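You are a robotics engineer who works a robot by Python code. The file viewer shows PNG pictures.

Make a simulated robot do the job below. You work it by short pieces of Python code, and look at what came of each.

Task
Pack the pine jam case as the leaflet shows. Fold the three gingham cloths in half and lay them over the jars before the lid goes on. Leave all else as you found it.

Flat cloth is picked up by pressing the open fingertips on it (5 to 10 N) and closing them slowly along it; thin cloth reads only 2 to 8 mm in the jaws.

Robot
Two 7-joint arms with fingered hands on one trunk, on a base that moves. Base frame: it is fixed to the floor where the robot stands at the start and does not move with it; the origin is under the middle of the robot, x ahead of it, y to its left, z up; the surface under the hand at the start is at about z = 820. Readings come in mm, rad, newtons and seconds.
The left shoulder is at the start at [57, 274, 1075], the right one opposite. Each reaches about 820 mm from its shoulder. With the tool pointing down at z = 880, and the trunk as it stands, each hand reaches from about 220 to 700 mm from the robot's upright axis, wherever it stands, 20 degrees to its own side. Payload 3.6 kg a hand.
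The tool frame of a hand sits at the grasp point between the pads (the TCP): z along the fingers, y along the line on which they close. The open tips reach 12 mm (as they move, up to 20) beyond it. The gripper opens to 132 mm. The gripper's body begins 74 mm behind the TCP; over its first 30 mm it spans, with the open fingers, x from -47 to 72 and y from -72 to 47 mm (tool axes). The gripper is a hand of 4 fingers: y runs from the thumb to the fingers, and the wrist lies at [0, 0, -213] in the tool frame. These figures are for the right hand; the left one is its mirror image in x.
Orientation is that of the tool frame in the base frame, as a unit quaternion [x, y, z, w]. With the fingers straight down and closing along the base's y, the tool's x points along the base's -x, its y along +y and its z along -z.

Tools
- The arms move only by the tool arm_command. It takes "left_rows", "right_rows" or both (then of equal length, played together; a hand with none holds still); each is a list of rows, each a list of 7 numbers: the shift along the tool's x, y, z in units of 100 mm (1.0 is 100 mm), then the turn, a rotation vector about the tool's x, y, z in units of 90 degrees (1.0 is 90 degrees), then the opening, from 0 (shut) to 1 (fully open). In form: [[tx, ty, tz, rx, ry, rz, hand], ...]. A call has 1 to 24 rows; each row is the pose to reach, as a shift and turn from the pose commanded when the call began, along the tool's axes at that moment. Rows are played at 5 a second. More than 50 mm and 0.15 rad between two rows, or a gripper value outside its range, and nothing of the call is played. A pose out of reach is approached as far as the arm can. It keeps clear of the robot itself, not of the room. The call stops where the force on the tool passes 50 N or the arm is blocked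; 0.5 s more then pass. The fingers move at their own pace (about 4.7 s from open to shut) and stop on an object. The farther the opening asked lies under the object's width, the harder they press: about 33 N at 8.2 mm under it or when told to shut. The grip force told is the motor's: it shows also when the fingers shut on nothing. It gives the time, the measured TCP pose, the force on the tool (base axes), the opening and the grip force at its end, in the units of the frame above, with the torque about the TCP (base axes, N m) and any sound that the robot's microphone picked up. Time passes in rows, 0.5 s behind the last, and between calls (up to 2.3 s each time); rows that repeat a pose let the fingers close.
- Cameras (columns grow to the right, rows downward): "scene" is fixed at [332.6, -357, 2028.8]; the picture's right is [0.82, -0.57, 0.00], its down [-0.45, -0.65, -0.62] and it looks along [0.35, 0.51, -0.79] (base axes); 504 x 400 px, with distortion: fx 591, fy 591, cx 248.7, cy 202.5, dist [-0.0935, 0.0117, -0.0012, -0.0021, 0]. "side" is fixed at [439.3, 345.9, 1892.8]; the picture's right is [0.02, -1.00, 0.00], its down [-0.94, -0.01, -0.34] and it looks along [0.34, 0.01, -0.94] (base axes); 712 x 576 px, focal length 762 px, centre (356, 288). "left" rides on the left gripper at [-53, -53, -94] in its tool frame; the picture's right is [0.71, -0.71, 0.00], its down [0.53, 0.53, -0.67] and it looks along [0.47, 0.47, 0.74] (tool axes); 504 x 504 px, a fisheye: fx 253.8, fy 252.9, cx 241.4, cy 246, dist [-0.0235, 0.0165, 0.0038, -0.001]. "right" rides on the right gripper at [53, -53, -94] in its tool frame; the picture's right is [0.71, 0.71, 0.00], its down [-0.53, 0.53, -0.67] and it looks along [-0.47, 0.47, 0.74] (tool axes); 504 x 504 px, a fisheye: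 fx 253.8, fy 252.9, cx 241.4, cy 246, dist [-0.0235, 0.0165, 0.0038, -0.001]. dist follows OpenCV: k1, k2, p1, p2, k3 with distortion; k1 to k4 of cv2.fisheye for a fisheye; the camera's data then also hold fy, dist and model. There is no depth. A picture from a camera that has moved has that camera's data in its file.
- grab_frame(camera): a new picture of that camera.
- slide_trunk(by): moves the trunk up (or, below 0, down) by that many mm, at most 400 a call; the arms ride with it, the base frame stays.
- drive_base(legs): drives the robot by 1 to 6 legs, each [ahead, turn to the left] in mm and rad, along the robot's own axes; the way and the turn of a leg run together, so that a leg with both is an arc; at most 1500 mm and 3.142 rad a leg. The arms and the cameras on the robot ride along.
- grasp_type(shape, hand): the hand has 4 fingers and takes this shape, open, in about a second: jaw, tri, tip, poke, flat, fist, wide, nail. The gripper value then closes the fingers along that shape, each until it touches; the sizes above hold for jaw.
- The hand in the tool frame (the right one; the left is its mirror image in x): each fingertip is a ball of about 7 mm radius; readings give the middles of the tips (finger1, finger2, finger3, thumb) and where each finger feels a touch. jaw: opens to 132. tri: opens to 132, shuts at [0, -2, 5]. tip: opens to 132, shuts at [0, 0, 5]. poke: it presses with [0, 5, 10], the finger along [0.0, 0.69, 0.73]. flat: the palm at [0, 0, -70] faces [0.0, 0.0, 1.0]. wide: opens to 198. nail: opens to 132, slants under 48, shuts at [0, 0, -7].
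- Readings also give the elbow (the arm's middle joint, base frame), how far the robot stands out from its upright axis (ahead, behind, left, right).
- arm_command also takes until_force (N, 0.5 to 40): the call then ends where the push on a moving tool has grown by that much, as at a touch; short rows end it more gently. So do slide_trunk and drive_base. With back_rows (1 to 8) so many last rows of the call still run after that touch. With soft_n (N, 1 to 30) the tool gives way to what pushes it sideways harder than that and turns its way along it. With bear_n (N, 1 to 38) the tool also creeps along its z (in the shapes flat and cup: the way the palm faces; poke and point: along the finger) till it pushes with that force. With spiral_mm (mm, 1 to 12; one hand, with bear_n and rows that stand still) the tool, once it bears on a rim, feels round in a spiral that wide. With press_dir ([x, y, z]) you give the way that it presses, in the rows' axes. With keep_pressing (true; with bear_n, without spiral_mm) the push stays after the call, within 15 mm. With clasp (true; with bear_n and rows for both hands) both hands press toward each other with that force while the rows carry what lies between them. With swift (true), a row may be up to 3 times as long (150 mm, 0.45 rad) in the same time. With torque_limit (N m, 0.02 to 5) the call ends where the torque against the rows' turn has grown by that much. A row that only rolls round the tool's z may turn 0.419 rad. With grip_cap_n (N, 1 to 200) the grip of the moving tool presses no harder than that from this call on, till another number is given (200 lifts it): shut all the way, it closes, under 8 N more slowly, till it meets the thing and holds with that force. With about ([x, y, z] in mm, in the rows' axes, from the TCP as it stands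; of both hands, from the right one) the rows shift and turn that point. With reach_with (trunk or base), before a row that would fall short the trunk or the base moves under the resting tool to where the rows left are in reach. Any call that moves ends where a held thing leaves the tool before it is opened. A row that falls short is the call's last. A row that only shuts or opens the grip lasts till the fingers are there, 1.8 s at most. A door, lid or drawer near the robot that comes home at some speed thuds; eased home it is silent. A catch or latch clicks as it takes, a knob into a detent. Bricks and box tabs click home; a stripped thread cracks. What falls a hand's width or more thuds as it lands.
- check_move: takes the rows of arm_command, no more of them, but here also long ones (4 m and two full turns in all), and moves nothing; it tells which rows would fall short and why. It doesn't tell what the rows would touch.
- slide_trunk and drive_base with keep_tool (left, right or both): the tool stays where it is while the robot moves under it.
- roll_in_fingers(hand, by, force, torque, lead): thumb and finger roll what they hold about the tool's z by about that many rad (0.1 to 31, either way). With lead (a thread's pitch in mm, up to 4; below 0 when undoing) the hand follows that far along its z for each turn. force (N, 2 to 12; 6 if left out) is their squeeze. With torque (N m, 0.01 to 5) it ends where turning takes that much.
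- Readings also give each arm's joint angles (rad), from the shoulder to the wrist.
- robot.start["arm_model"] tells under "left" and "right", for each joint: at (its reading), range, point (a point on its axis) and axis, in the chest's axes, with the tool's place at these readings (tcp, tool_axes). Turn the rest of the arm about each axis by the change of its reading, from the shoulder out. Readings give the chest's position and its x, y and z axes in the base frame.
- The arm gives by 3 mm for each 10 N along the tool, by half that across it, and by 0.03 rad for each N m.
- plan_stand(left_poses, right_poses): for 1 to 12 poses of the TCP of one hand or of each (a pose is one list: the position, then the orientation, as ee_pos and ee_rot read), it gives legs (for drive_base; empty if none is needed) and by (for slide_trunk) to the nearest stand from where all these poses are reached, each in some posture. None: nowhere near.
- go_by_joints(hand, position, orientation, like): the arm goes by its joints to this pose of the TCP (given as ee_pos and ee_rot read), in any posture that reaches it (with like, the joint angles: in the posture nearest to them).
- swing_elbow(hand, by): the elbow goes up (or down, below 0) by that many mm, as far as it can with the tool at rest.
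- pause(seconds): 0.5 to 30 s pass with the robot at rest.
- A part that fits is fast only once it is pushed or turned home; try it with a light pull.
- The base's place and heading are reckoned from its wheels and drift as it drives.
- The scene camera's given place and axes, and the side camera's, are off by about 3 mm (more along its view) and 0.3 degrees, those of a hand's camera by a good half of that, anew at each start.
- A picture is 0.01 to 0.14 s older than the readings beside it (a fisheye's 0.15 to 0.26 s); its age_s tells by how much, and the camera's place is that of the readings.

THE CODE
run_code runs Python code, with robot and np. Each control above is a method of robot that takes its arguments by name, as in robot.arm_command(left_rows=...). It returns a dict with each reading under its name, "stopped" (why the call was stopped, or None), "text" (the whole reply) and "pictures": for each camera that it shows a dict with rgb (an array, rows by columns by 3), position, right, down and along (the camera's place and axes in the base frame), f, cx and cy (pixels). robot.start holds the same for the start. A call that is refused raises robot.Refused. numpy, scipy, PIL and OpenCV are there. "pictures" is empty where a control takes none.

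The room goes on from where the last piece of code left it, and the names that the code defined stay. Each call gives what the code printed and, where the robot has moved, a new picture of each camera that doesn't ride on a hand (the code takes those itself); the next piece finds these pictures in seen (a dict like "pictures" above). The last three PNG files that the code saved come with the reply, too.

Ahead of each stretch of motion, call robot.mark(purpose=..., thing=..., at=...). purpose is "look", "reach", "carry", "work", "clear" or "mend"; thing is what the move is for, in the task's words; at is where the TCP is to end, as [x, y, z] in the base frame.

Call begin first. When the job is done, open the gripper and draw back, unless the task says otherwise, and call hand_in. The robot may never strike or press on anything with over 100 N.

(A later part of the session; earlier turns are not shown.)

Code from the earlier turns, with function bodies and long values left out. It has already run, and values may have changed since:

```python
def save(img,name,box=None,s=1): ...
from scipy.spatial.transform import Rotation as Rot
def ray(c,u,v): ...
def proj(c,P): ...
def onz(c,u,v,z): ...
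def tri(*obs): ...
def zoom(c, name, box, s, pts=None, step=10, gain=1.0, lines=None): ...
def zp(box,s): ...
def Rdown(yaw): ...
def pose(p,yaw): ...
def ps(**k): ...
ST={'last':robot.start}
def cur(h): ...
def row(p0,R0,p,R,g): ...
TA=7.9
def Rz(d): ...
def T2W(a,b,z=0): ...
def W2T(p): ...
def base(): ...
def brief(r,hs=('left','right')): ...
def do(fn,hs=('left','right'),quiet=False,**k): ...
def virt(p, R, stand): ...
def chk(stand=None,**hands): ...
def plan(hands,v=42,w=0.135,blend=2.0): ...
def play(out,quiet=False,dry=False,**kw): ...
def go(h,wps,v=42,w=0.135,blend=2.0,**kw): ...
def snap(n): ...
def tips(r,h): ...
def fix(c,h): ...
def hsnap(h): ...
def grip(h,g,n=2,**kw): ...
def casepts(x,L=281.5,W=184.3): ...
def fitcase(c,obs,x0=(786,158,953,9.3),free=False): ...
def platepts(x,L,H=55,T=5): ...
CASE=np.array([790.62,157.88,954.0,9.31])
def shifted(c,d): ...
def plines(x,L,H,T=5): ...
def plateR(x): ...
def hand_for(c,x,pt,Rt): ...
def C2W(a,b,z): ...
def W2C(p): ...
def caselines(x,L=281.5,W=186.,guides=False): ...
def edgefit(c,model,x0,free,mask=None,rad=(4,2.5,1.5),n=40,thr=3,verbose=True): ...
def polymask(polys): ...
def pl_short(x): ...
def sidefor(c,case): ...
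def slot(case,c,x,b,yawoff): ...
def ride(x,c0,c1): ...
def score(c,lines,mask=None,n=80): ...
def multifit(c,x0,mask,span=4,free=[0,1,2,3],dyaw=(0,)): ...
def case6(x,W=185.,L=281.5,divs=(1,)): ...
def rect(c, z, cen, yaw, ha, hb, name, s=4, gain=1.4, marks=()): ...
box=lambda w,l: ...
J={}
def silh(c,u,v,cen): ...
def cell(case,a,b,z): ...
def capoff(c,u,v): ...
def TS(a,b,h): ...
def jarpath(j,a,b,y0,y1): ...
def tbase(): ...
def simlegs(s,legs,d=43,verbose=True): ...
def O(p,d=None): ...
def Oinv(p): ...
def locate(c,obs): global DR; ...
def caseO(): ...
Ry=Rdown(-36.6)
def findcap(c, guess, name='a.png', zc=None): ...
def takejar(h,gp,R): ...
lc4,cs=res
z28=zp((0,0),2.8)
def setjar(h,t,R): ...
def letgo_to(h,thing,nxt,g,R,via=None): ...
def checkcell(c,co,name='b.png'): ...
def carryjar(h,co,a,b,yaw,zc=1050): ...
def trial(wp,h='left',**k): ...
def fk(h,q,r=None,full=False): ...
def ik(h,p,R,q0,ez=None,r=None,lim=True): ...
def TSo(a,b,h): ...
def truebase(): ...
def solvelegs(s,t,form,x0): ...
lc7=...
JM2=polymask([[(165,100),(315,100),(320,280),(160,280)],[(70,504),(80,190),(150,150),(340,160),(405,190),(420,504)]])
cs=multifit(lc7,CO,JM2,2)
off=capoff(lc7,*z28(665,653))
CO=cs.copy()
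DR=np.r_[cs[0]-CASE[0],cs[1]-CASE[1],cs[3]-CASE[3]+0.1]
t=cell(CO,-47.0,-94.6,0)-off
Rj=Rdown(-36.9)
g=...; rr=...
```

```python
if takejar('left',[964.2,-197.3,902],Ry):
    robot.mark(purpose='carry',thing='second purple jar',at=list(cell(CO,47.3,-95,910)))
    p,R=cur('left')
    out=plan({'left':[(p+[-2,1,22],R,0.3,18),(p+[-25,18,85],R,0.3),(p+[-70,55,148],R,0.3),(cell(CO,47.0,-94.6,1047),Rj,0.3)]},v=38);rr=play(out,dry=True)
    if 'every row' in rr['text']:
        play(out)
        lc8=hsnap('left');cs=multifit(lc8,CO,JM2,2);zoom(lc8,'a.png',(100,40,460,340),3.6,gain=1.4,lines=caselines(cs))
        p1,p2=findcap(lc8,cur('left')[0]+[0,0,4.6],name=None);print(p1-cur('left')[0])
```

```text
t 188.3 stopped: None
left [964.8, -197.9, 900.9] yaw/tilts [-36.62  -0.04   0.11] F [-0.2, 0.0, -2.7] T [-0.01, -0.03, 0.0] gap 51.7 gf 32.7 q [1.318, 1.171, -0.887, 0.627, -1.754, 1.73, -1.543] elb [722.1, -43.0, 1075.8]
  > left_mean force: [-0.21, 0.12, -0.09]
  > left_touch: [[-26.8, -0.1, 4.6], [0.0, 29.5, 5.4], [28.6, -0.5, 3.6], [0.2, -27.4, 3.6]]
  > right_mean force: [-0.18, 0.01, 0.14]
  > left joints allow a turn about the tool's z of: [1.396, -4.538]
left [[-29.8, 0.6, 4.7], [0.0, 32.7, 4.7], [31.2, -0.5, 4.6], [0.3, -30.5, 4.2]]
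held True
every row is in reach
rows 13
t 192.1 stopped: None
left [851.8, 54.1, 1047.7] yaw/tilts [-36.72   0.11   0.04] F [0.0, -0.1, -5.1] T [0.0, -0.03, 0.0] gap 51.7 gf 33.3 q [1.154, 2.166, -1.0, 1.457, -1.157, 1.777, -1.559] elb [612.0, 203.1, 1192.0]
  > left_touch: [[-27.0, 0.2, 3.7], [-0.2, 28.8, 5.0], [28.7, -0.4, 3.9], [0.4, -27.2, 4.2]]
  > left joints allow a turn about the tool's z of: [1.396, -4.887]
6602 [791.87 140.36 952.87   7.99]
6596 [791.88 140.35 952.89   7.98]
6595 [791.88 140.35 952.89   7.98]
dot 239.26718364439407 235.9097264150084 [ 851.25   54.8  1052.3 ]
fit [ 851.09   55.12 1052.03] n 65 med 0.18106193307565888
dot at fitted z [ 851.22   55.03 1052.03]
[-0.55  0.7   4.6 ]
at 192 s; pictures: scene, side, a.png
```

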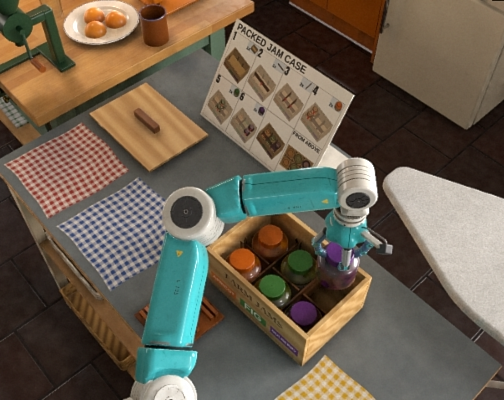

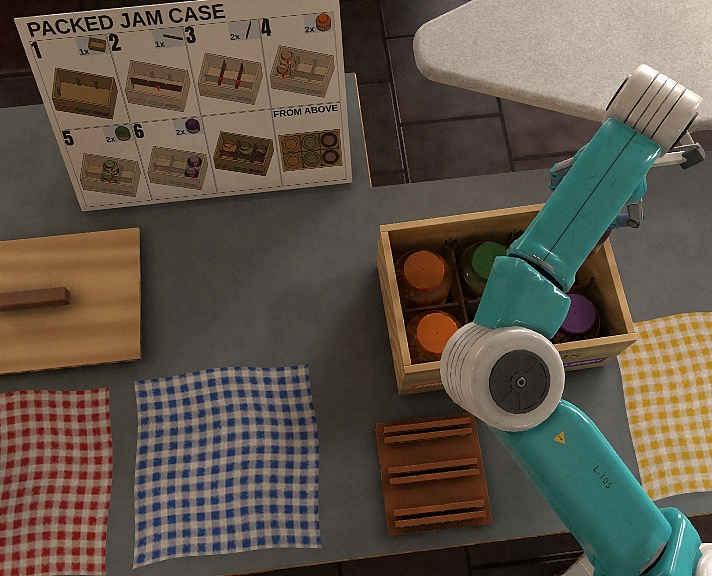

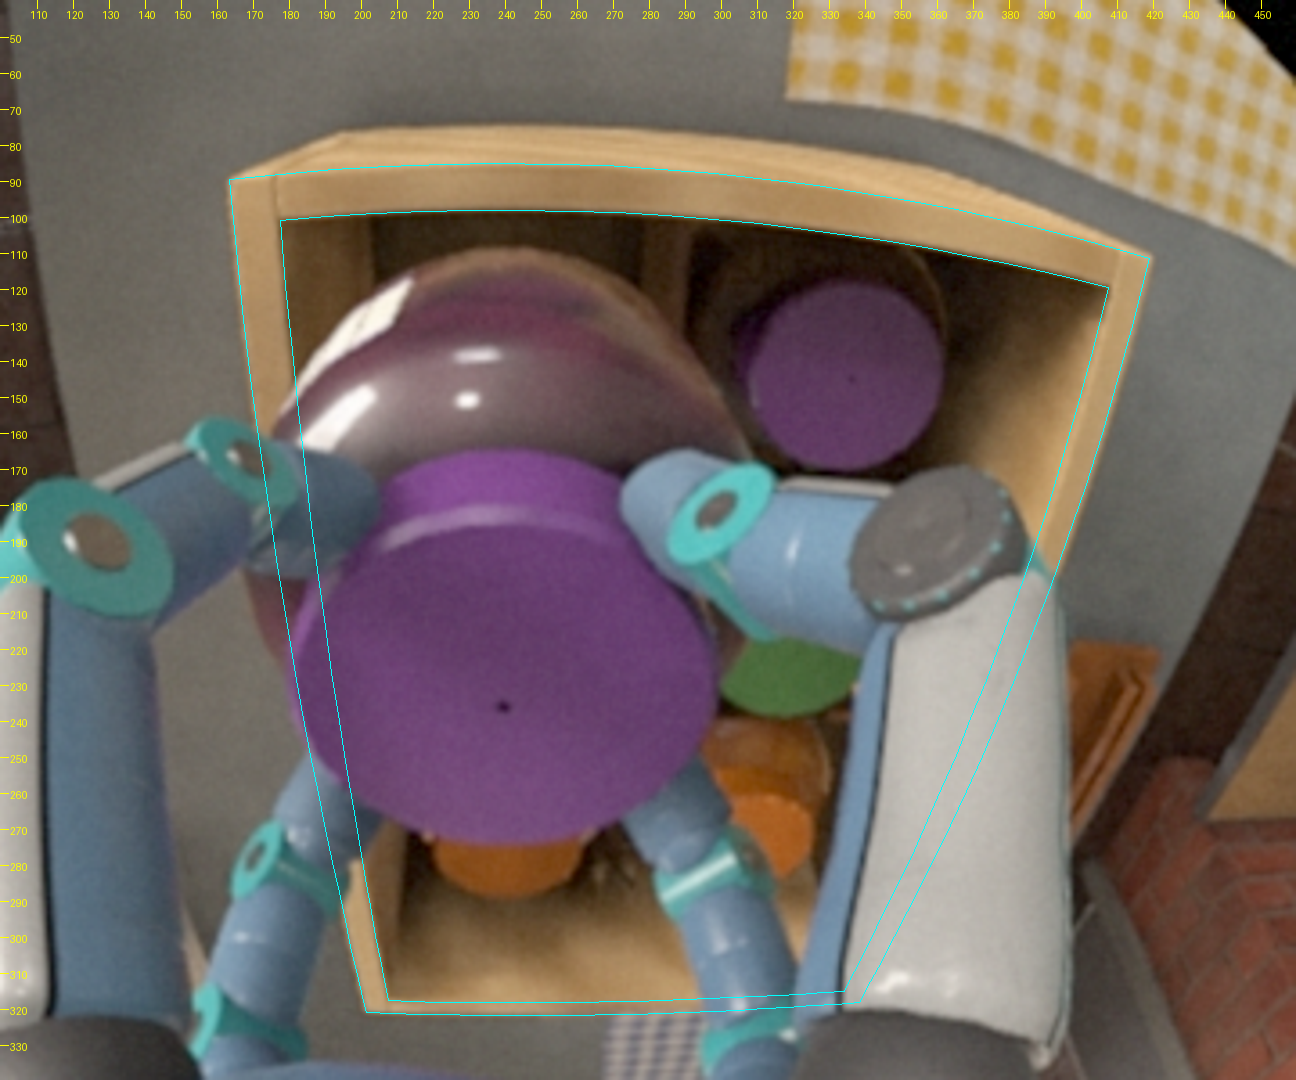

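```python
ok=setjar('left',cell(cs,47.4,-94.8,0)+[0.4,-0.4,0],Rj)
CO=cs.copy();CO[2]=954
```

```text
rows 22
t 199.0 stopped: stopped in row 20 (left hand): the force on the tool changed by as much as was asked; the commanded pose now lies on the row's line, as far along as the tool got
left [851.4, 53.2, 910.0] yaw/tilts [-37.45   0.15  -0.43] F [-1.2, 2.0, -4.0] T [-0.1, -0.04, -0.09] gap 51.7 gf 33.2 q [1.035, 2.182, -1.321, 1.663, -1.107, 1.295, -1.573] elb [613.0, 205.0, 1190.0]
  > left_touch: [[-27.3, -0.1, 4.1], [0.6, 29.2, 5.1], [28.2, -0.2, 4.0], [0.0, -27.3, 3.8]]
  > left joints allow a turn about the tool's z of: [1.396, -5.061]
  > stopped in row 20 (left hand): the force on the tool changed by as much as was asked; the commanded pose now lies on the row's line, as far along as the tool got
seated True
at 199 s; pictures: scene, side
```

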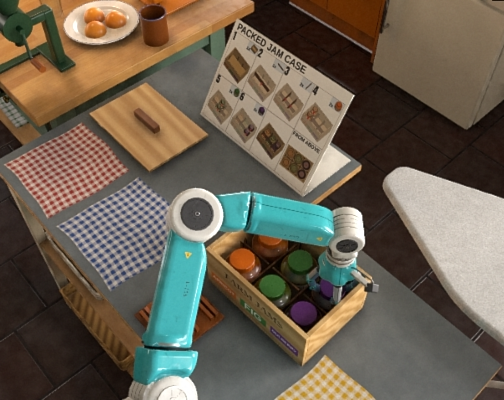

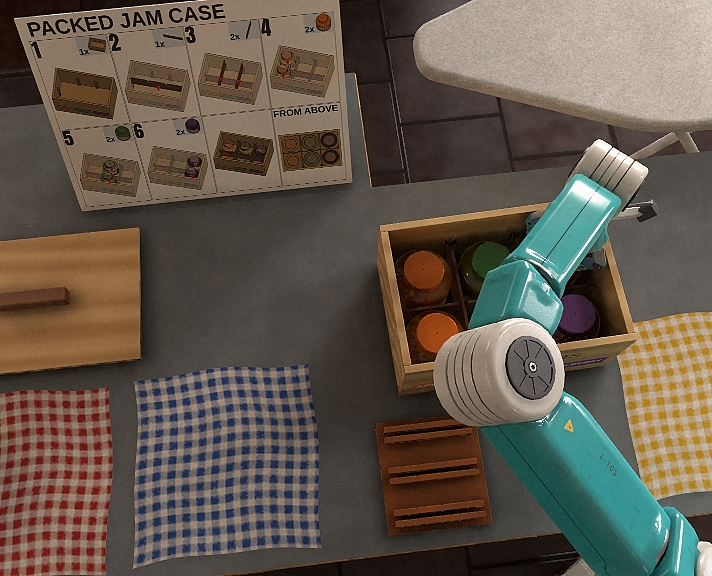

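```python
p,R0=cur('left')
robot.mark(purpose='clear',thing='second purple jar',at=list(p+[-90,-60,130]))
grip('left',0.48,1,quiet=True)
p,R0=cur('left')
go('left',[(p+[0,0,30],R0,0.48,22),(p+[0,0,90],R0,0.5),(p+[-110,-110,135],Rdown(-65),0.6)],v=40)
YC=np.array([(521.8,-45.3),(771.9,-18.2),(797.8,-266.5),(549.4,-289.9)]);yc=O(np.r_[YC.mean(0),826])
robot.mark(purpose='reach',thing='yellow gingham cloth',at=list(yc))
for h in ('left','right'):
    r=do(robot.grasp_type,hs=[h],shape='tip',hand=h);print(r[h+'_fingertips']);ST['g_'+h]=1.0
c=hsnap('left');zoom(c,'a.png',(0,0,504,504),2.2,gain=1.3,step=20)
sdn=snap('side');zoom(sdn,'b.png',(365,180,712,520),3.5,gain=1.4)
```

```text
left [[-36.1, -0.1, 4.4], [0.2, 35.9, 4.6], [37.0, -0.2, 5.5], [-0.1, -34.9, 4.0]]
rows 9
t 202.9 stopped: None
left [741.4, -58.2, 1044.8] yaw/tilts [-64.68  -0.03   0.25] F [0.0, -0.1, 0.0] T [0.02, -0.01, -0.01] gap 78.3 gf 0.0 q [1.211, 2.115, -0.824, 1.934, -1.059, 1.766, -1.478] elb [621.0, 196.0, 1189.9]
  > left joints allow a turn about the tool's z of: [1.571, -4.712]
t 203.8 stopped: None
left [741.7, -58.0, 1044.6] yaw/tilts [-64.68  -0.03   0.25] F [0.0, -0.1, 0.0] T [0.02, -0.01, -0.01] gap 127.1 gf 0.1 q [1.211, 2.115, -0.826, 1.932, -1.058, 1.766, -1.48] elb [621.0, 196.0, 1189.9]
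[[-94.1, 0.4, -8.2], [0.5, 71.9, 4.9], [90.1, -0.2, -4.2], [0.4, -70.7, 4.8]]
t 204.8 stopped: None
right [239.2, -632.2, 1042.9] yaw/tilts [-115.16    0.25   -0.03] F [-0.4, -0.1, 0.1] T [0.01, -0.06, 0.0] gap 127.4 gf 0.2 q [2.176, 1.124, -1.733, 1.635, 2.143, -1.553, 0.356] elb [-46.0, -583.1, 1247.0]
[[92.2, -0.5, -6.6], [-0.6, 72.0, 4.5], [-91.4, 0.8, -5.1], [-0.7, -70.9, 6.2]]
at 205 s; pictures: scene, side, a.png, b.png
```

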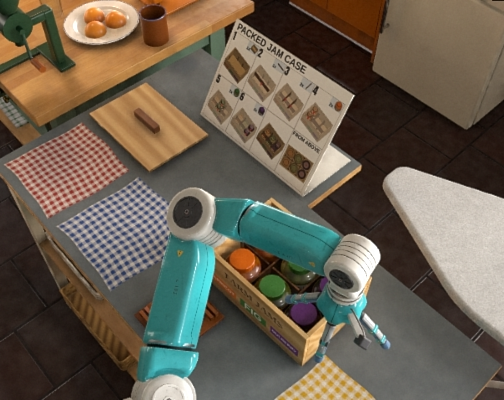

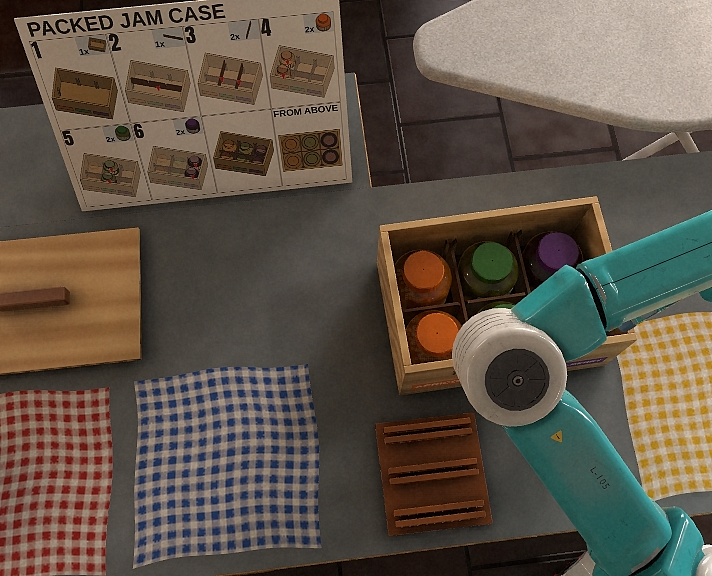

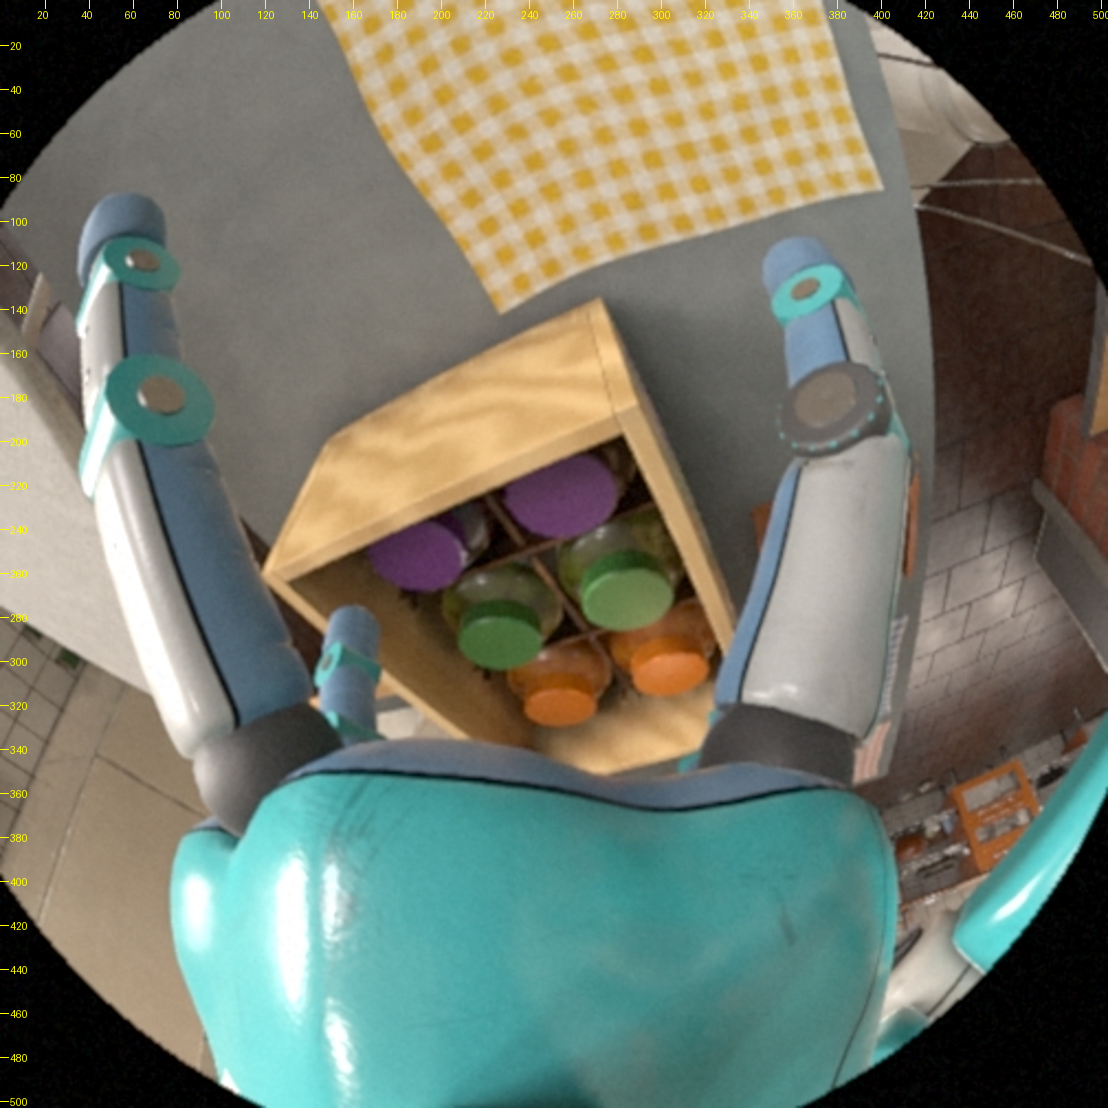

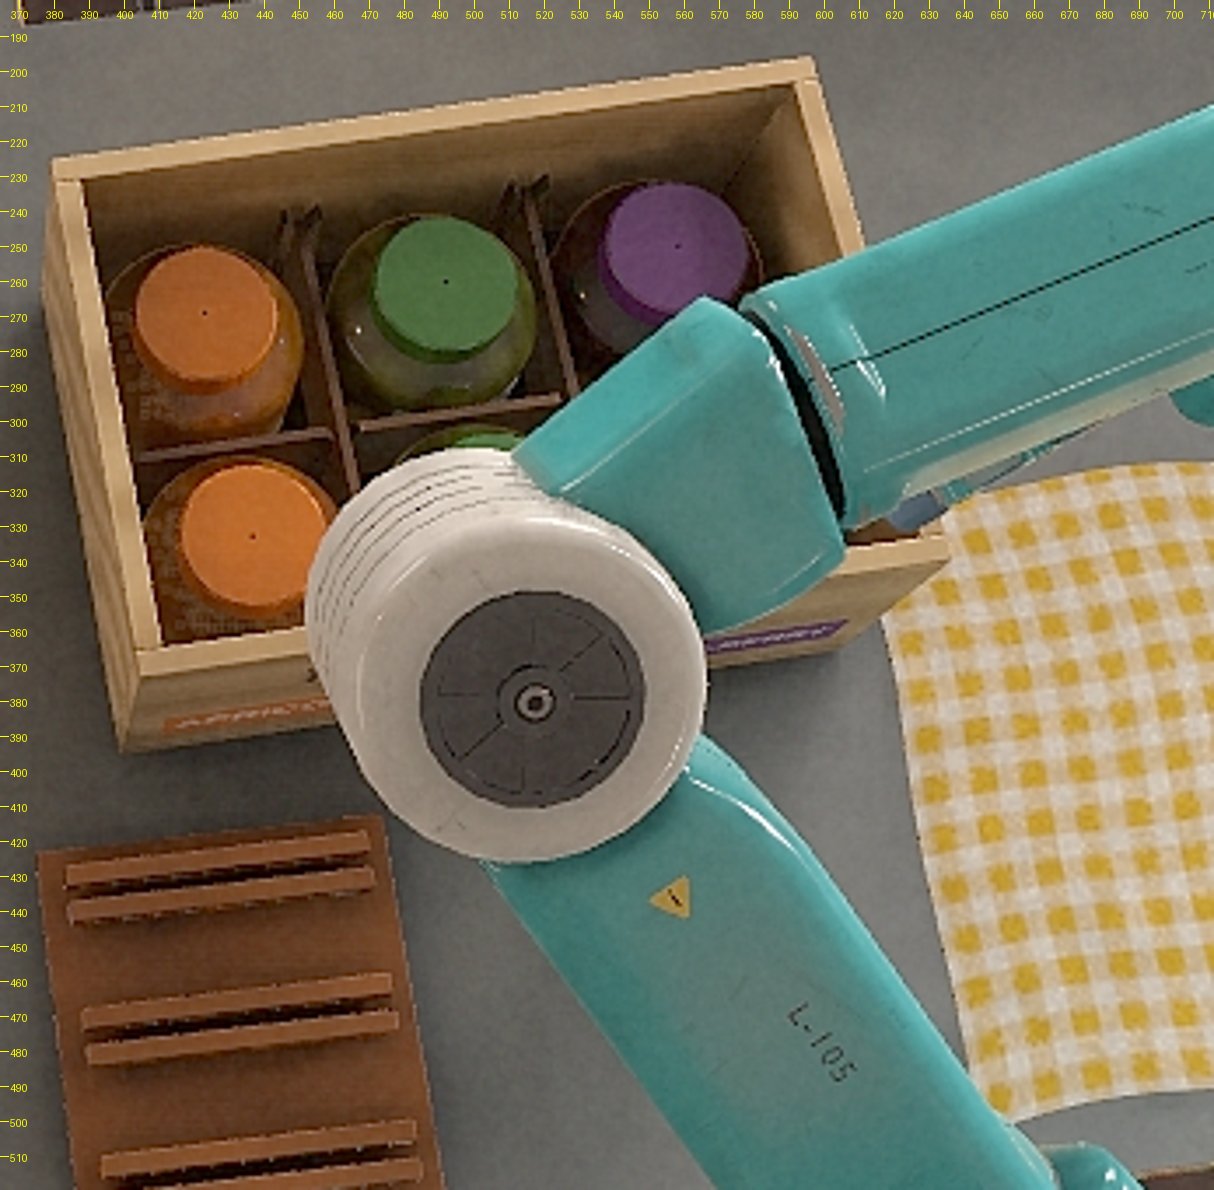

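```python
def Rt_(yaw,tilt=0,ax=0):
    # tool down with world yaw, then fingers tilted forward (towards direction ax) by tilt degrees
    return Rot.from_rotvec(Rz(ax).apply([0,-np.radians(tilt),0]))*Rdown(yaw)
def pair(cen,ang,half,z,tilt,yl,yr,g):
    c_=np.r_[cen[:2],z];u=Rz(ang).apply([0,half,0])
    return (c_+u,Rt_(ang+yl,tilt,ang),g),(c_-u,Rt_(ang+yr,tilt,ang),g)
def two(seq): return {'left':[s_[0] for s_ in seq],'right':[s_[1] for s_ in seq]}
SC=TSo(207,-30,0);ya=TA-2+DR[2]
for half,yl,yr in [(105,-80,-80),(105,-100,-100),(105,-80,100),(105,-90,-90),(100,-75,-75)]:
    seq=[pair(yc,ya,half+40,1040,0,yl,yr,.4),pair(yc,ya,half,900,0,yl,yr,.4),pair(yc,ya,half,831,0,yl,yr,.4),pair(yc,ya,half,990,0,yl,yr,0),
         pair(cell(CO,-170,0,0),CO[3],half,1000,5,yl,yr,0),pair(cell(CO,-40,0,0),CO[3],half,995,12,yl,yr,0),pair(cell(CO,55,0,0),CO[3],half,935,16,yl,yr,0),pair(cell(CO,55,0,0),CO[3],half,1000,22,yl,yr,0)]
    print(half,yl,yr);chk(SC,**two(seq))
```

```text
105 -80 -80
every row is in reach
105 -100 -100
every row is in reach
105 -80 100
every row is in reach
105 -90 -90
every row is in reach
100 -75 -75
every row is in reach
at 205 s; pictures: scene, side
```

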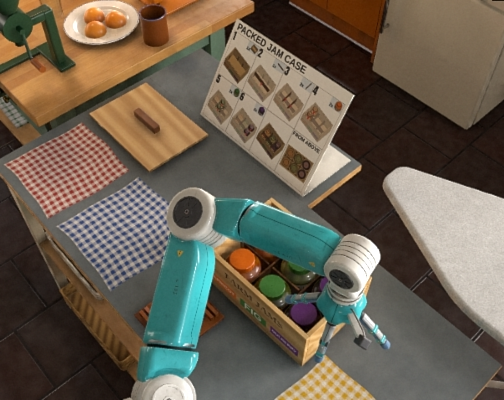

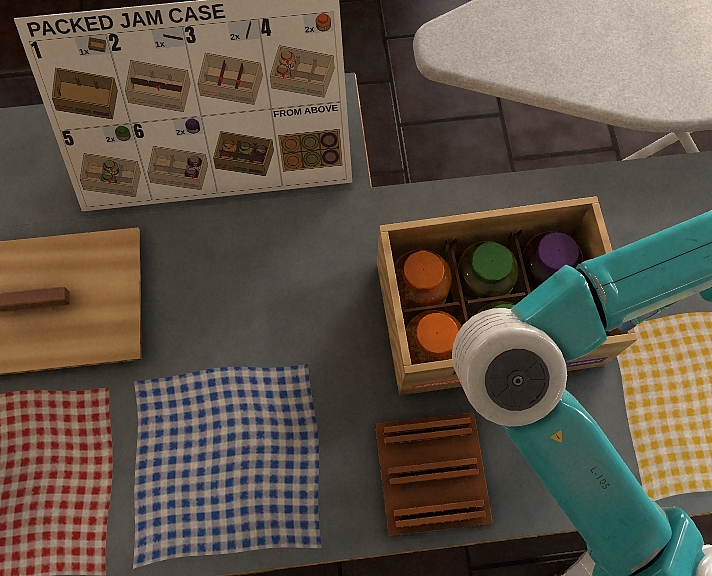

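```python
YL=YR=-85
pl,pr=pair(yc,ya,120,1030,0,YL,YR,.4)
vl=virt(pl[0],pl[1],SC);vr=virt(pr[0],pr[1],SC)
out=plan({'left':[(vl[0],vl[1],0.4)],'right':[(vr[0],vr[1],0.4)]},v=42);rr=play(out,dry=True)
legs=solvelegs(truebase(),(205,-30,0),lambda x:[[x[0],np.radians(20)],[0,x[1]],[x[2],0]],[-150,.7,150])
if 'every row' in rr['text']:
    r=play(out);print(r['left_fingertips'],r['right_fingertips'])
    r=do(robot.drive_base,legs=legs);print(truebase())
    lc9=hsnap('left');rc9b=hsnap('right')
    yl_=[(O(np.r_[YC[i],821]),O(np.r_[YC[(i+1)%4],821])) for i in range(4)]
    zoom(lc9,'a.png',(0,0,504,400),2.8,gain=1.3,step=20,lines=caselines(CO)+yl_)
    zoom(rc9b,'b.png',(0,0,504,400),2.8,gain=1.3,step=20,lines=caselines(CO)+yl_)
```

```text
every row is in reach
legs [(-182, 20), (0, 41), (187, 0)]
end [205. -30.   0.] max corner 465 min a 13
rows 17
t 209.3 stopped: None
left [330.0, -519.3, 1030.9] yaw/tilts [-141.1     0.36   -0.01] F [-0.2, -0.1, -0.2] T [0.02, -0.04, -0.01] gap 51.6 gf 0.1 q [2.035, 0.192, -1.155, 1.037, -1.307, 1.778, -1.763] elb [489.0, -285.9, 1176.9]
right [132.0, -655.0, 1029.2] yaw/tilts [-140.74   -0.18    0.18] F [-0.2, 0.2, 0.2] T [-0.03, -0.03, -0.01] gap 52.9 gf 0.0 q [2.199, 1.452, -1.805, 1.845, 2.086, -1.571, 0.681] elb [-146.0, -571.0, 1229.1]
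  > left joints allow a turn about the tool's z of: [1.222, -5.061]
  > right joints allow a turn about the tool's z of: [2.443, -3.665]
[[-92.0, 0.1, -5.4], [0.1, 33.5, 6.5], [92.1, -0.6, -4.9], [-0.6, -32.7, 5.0]] [[91.6, -0.5, -5.1], [-0.1, 33.6, 5.3], [-96.3, -0.3, -8.2], [0.0, -32.6, 4.1]]
t 214.5 stopped: None
left [646.9, -41.2, 1031.3] yaw/tilts [-80.43  -0.01  -0.16] F [-0.1, -0.3, 0.1] T [0.06, -0.01, -0.01] gap 51.6 gf 0.1 q [2.035, 0.194, -1.157, 1.04, -1.309, 1.78, -1.761] elb [521.2, 211.1, 1178.0]
right [668.1, -279.8, 1029.1] yaw/tilts [-79.86   0.03   0.32] F [0.4, -0.4, 0.2] T [0.05, 0.05, 0.01] gap 53.0 gf 0.0 q [2.197, 1.452, -1.803, 1.848, 2.087, -1.571, 0.686] elb [460.0, -483.0, 1229.0]
[210.06 -21.    -0.19]
at 214 s; pictures: scene, side, a.png, b.png
```

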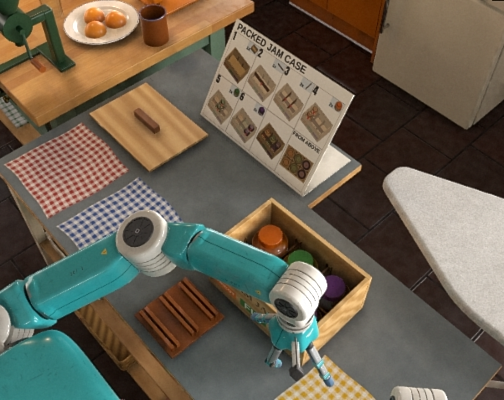

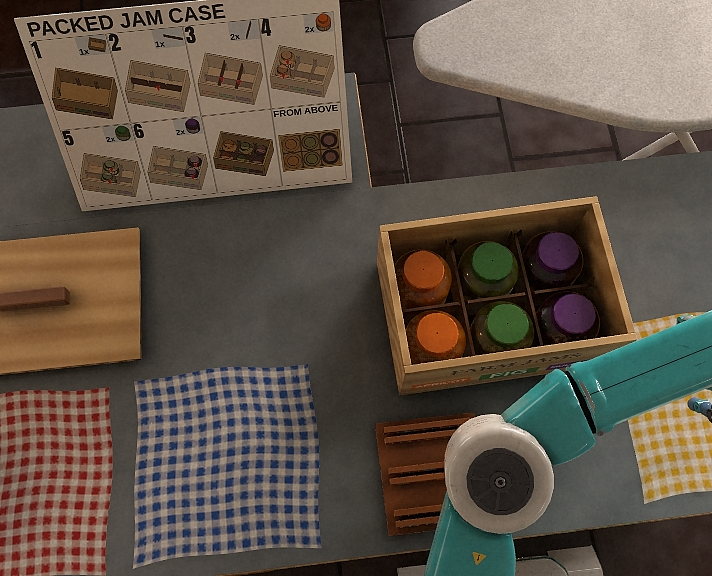

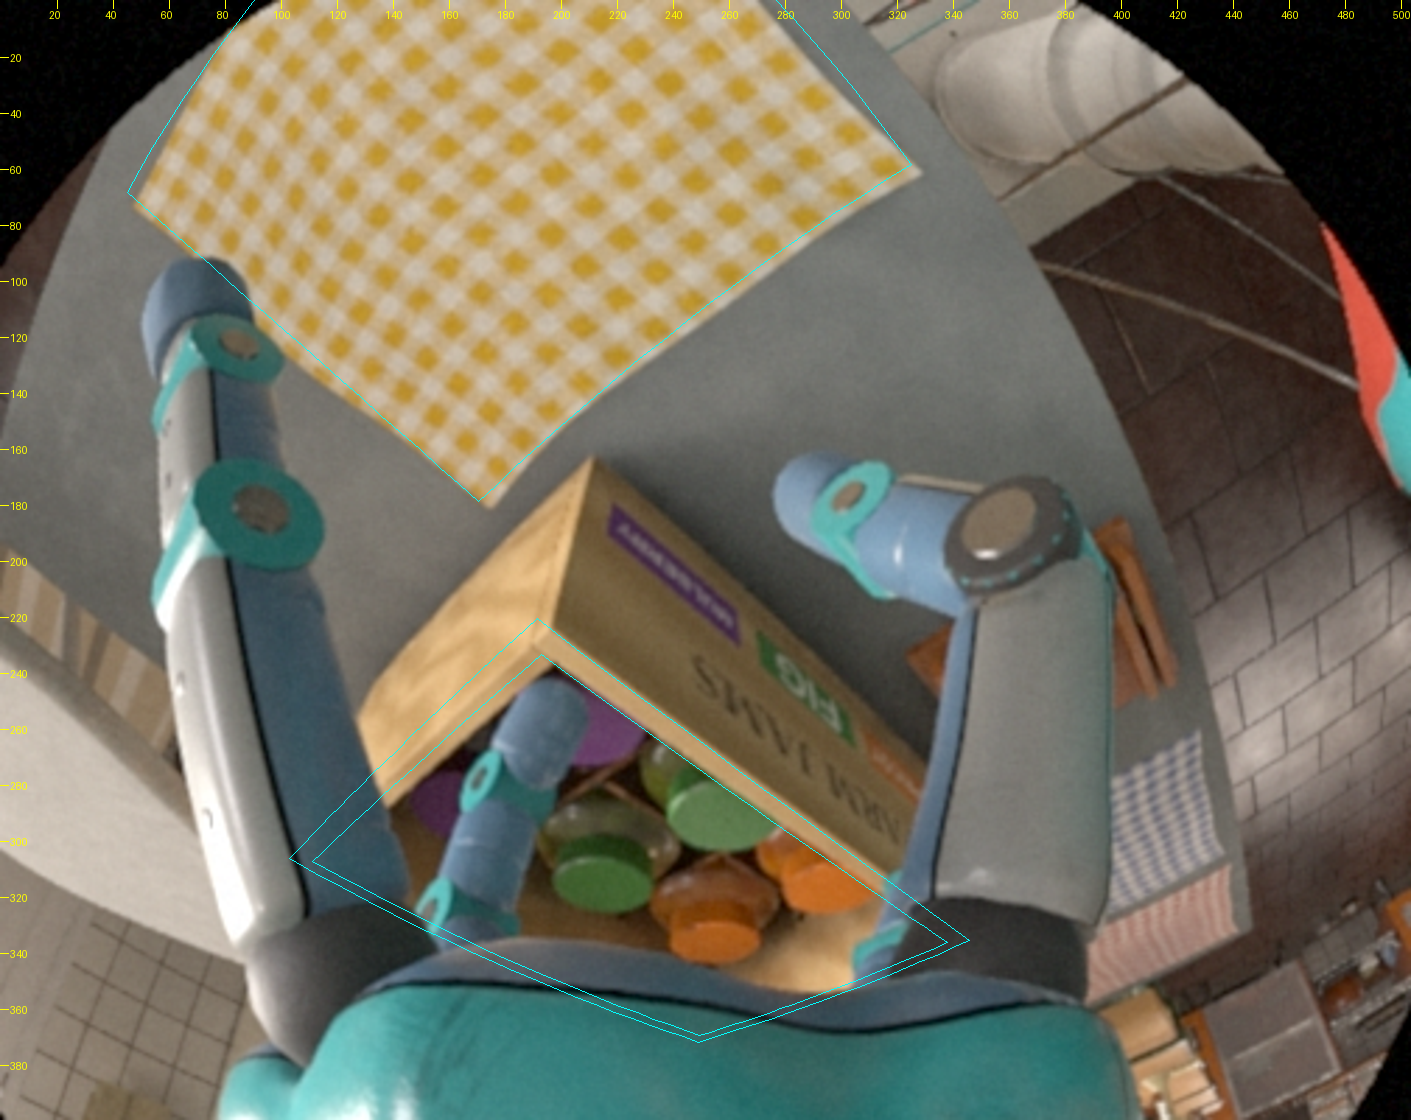

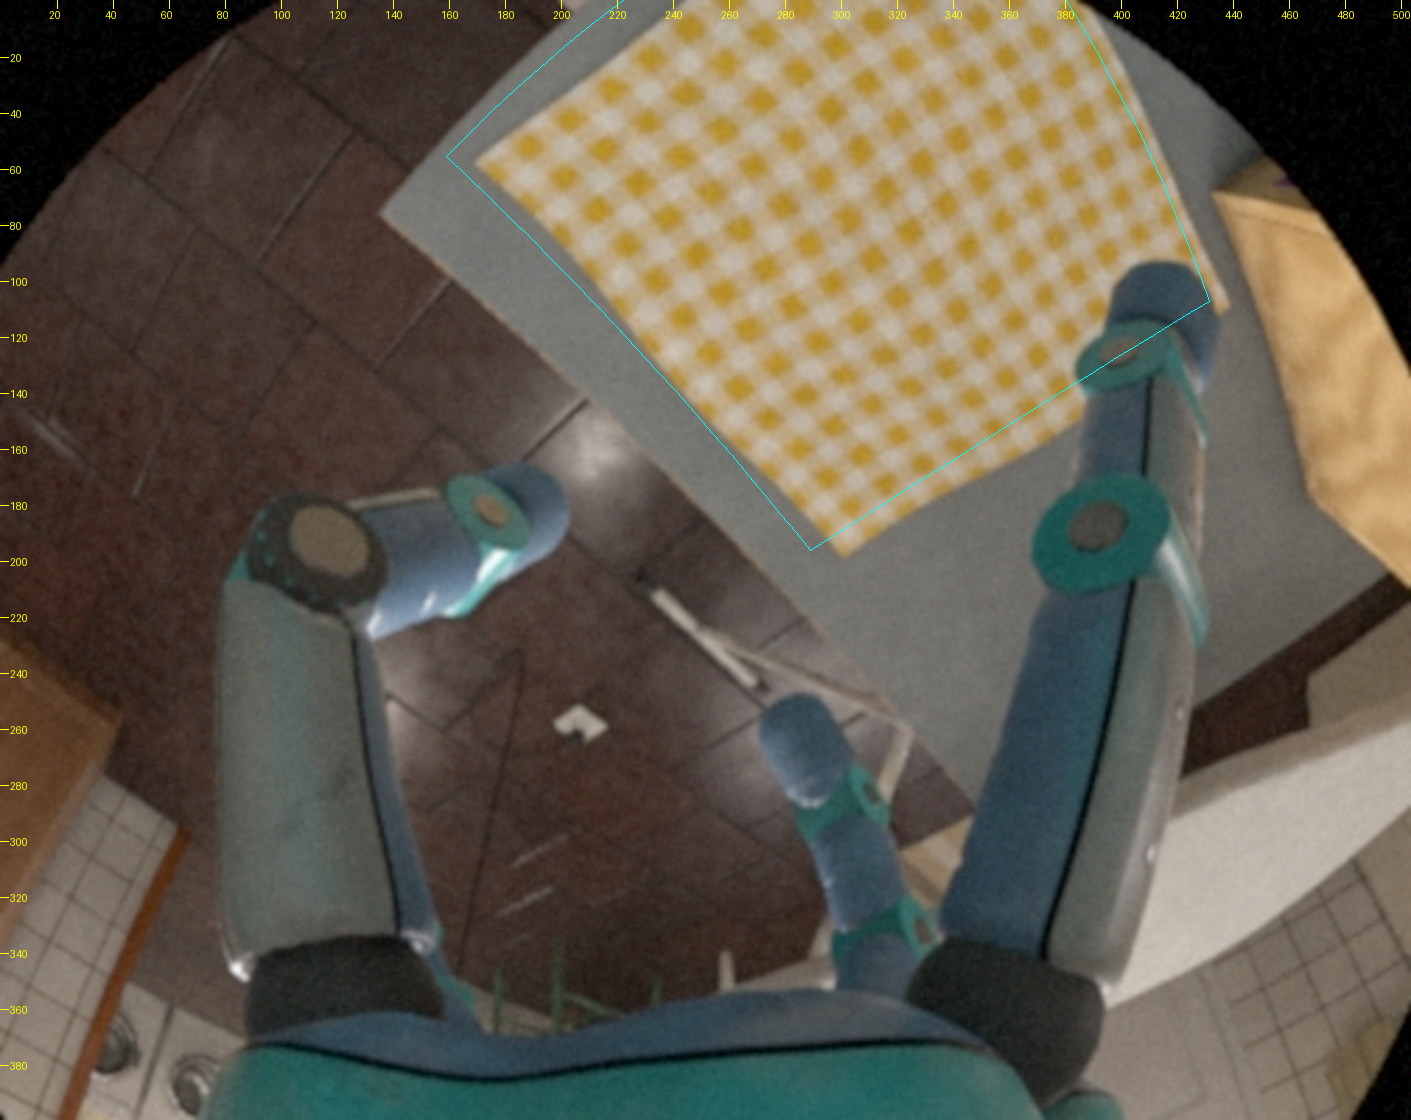

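```python
Lc={n:onz(lc9,*z28(*q),821.5) for n,q in dict(FR=(132,205),FL=(490,507),NL=(923,174)).items()}
Rc={n:onz(rc9b,*z28(*q),821.5) for n,q in dict(NR=(474,161),FR=(846,558),FL=(1231,310)).items()}
print(Lc,Rc)
cs=multifit(lc9,CO,polymask([[(50,90),(100,90),(150,330),(50,340)],[(150,240),(215,240),(190,340),(140,340)],[(270,160),(400,160),(400,340),(300,340)],[(0,335),(504,335),(504,504),(0,504)]]),4)
ym=(Lc['FL']+Lc['NL'])/2;print('left mid',ym,'right mid',(Rc['FR']+Rc['NR'])/2)
cenL=(Lc['FR']+Lc['NL'])/2;cenR=(Rc['NR']+Rc['FL'])/2;print(cenL,cenR)
rect(lc9,821.5,cenL,ya,150,150,'a.png',s=3.5,marks=[(0,-150,0,150),(-150,0,150,0)]+box(125,125))
rect(rc9b,821.5,cenR,ya,150,150,'b.png',s=3.5,marks=[(0,-150,0,150),(-150,0,150,0)]+box(125,125))
zoom(lc9,'c.png',(80,140,380,380),4,gain=1.3,lines=caselines(cs))
```

```text
{'FR': array([ 792.82, -276.47,  821.5 ]), 'FL': array([766.62, -29.06, 821.5 ]), 'NL': array([516.48, -50.8 , 821.5 ])} {'NR': array([ 551.19, -294.55,  821.5 ]), 'FR': array([ 803.63, -270.07,  821.5 ]), 'FL': array([778.64, -22.17, 821.5 ])}
6677 [1303.62  504.32  202.96    7.89]
2497 [791.32 148.04 950.55   8.49]
2472 [790.89 147.74 951.21   8.49]
left mid [641.55 -39.93 821.5 ] right mid [ 677.41 -282.31  821.5 ]
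[ 654.65 -163.63  821.5 ] [ 664.92 -158.36  821.5 ]
at 214 s; pictures: a.png, b.png, c.png
```

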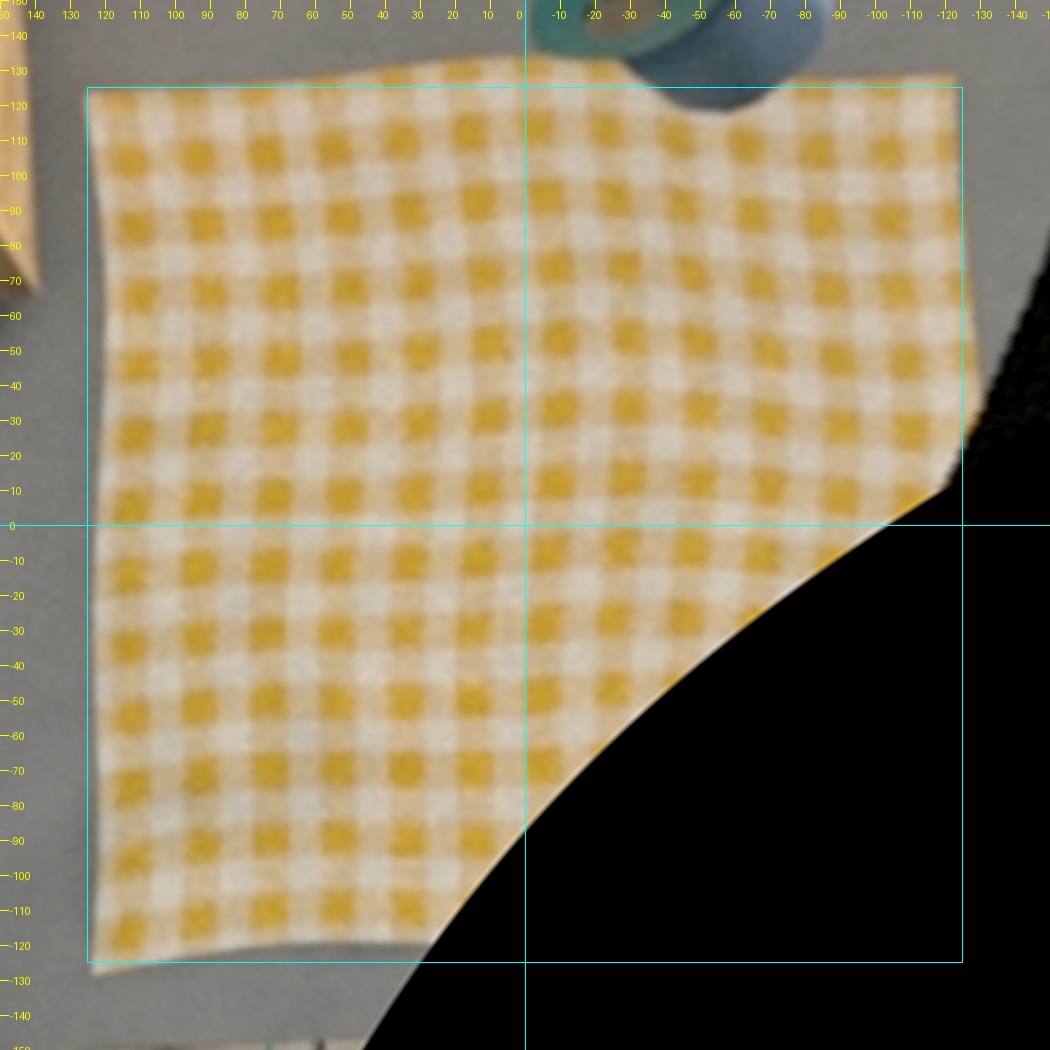

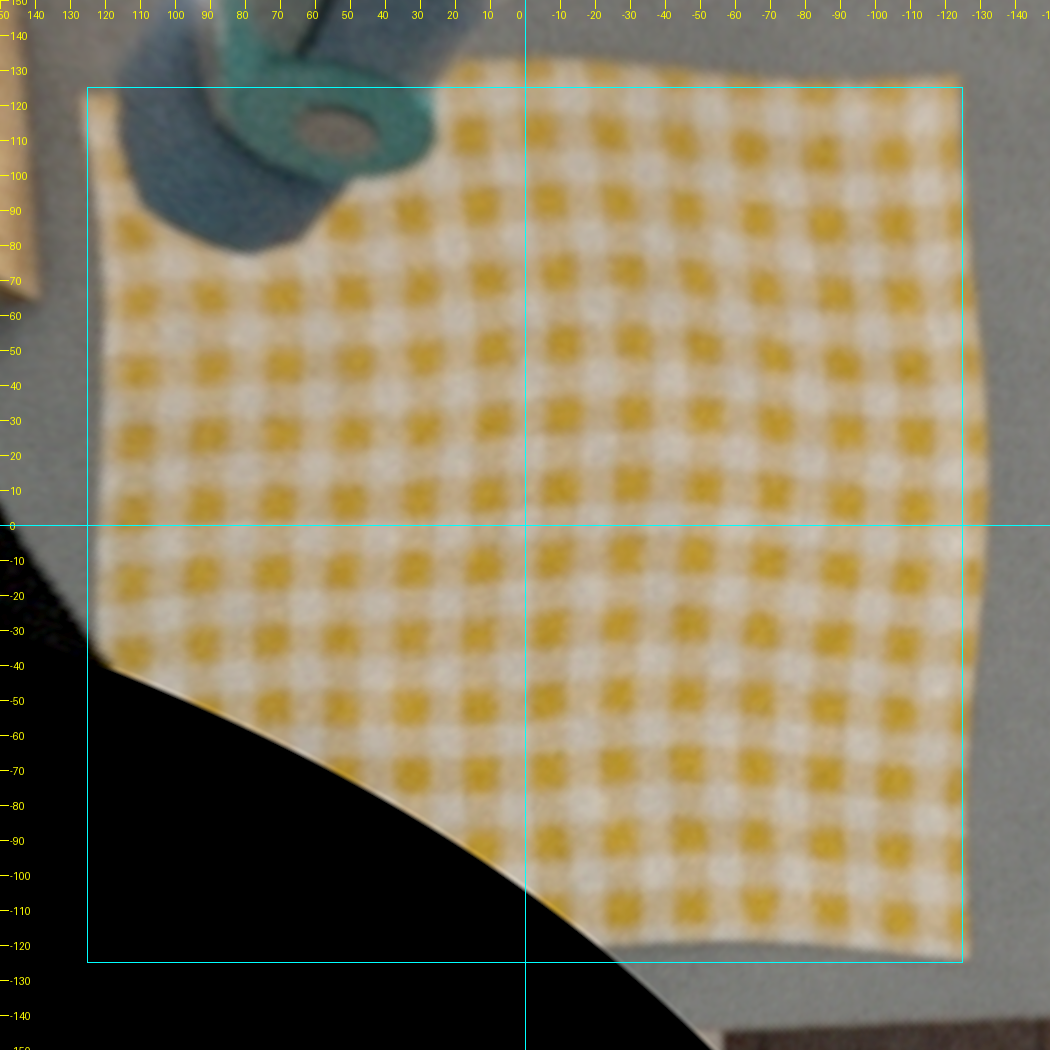

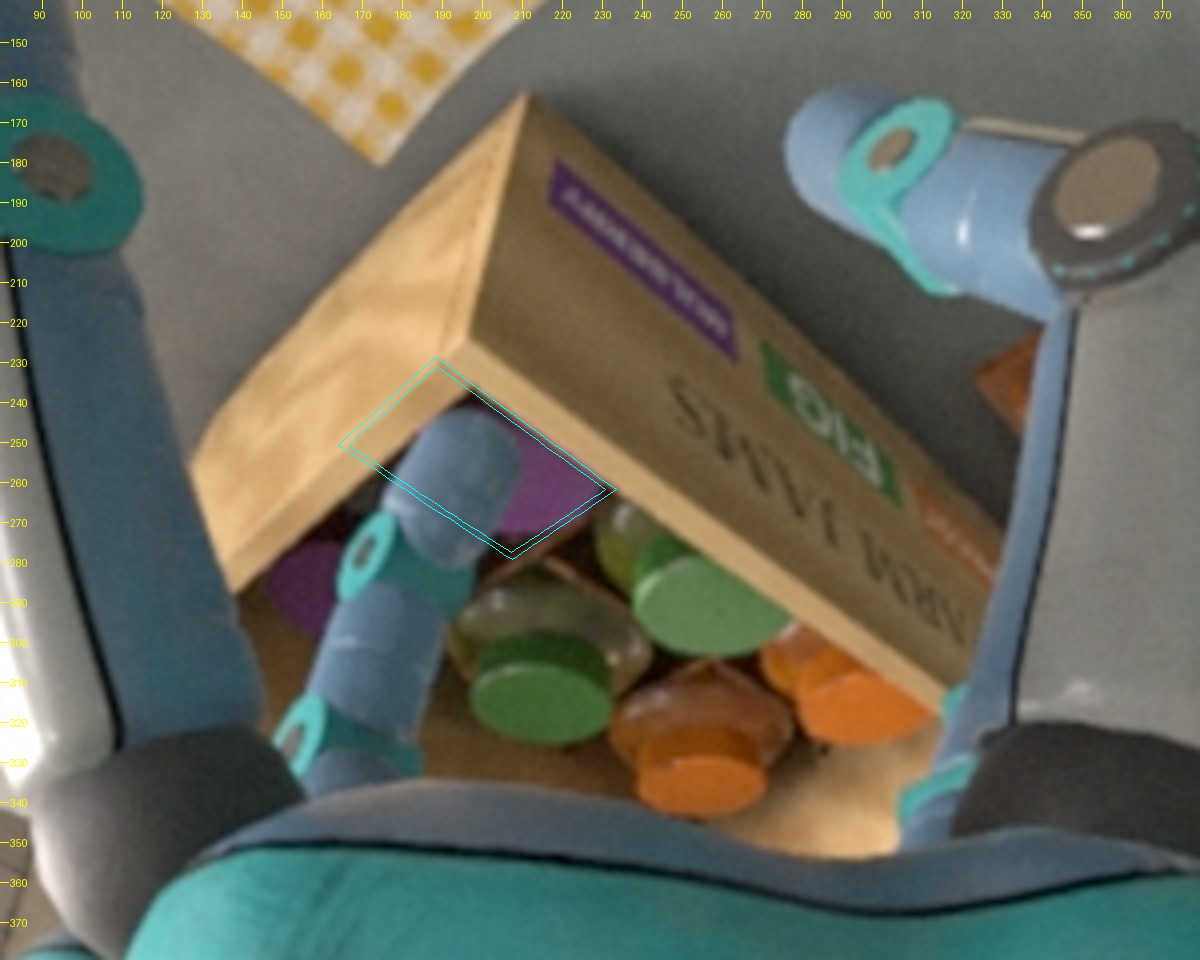

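```python
def cp(cen,ang,a,b,z):
    p=Rz(ang).apply([a,b,0])+cen;p[2]=z;return p
mid=(cenL+cenR)/2
cL=cenL*0.7+mid*0.3;cR=cenR*0.7+mid*0.3
RL=Rt_(ya+YL);RR=Rt_(ya+YR)
out=plan({'left':[(cp(cL,ya,0,106,940),RL,.4),(cp(cL,ya,0,104,856),RL,.4,30)],'right':[(cp(cR,ya,2.7,-114,940),RR,.4),(cp(cR,ya,2.7,-112,856),RR,.4,30)]},v=40);rr=play(out,dry=True)
if 'every row' in rr['text']:
    r=play(out)
    lc10=hsnap('left');rc10b=hsnap('right')
    def tipmarks(r,cen,ang): return [(*Rz(-ang).apply(t-cen)[:2],7) for h in ('left','right') for t in tips(r,h)]
    rect(lc10,821.5,cenL,ya,150,150,'a.png',s=3.5,marks=[(0,-150,0,150),(-150,0,150,0)]+box(125,125)+tipmarks(r,cenL,ya))
    rect(rc10b,821.5,cenR,ya,150,150,'b.png',s=3.5,marks=[(0,-150,0,150),(-150,0,150,0)]+box(125,125)+tipmarks(r,cenR,ya))
```

```text
every row is in reach
rows 8
t 216.4 stopped: None
left [647.7, -59.8, 855.4] yaw/tilts [-79.77   0.15  -0.18] F [0.1, 0.0, 0.1] T [0.01, 0.0, 0.0] gap 51.6 gf 0.1 q [1.772, 0.094, -1.339, 1.15, -1.485, 1.513, -1.677] elb [539.2, 209.0, 1084.0]
right [675.3, -270.9, 855.9] yaw/tilts [-80.02   0.07  -0.09] F [-0.1, -0.3, 0.2] T [0.04, -0.02, 0.01] gap 53.0 gf 0.1 q [1.885, 1.36, -1.92, 1.984, 1.819, -1.164, 0.808] elb [501.9, -477.0, 1178.0]
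  > left joints allow a turn about the tool's z of: [1.222, -4.712]
  > right joints allow a turn about the tool's z of: [2.269, -3.84]
at 216 s; pictures: scene, side, a.png, b.png
```

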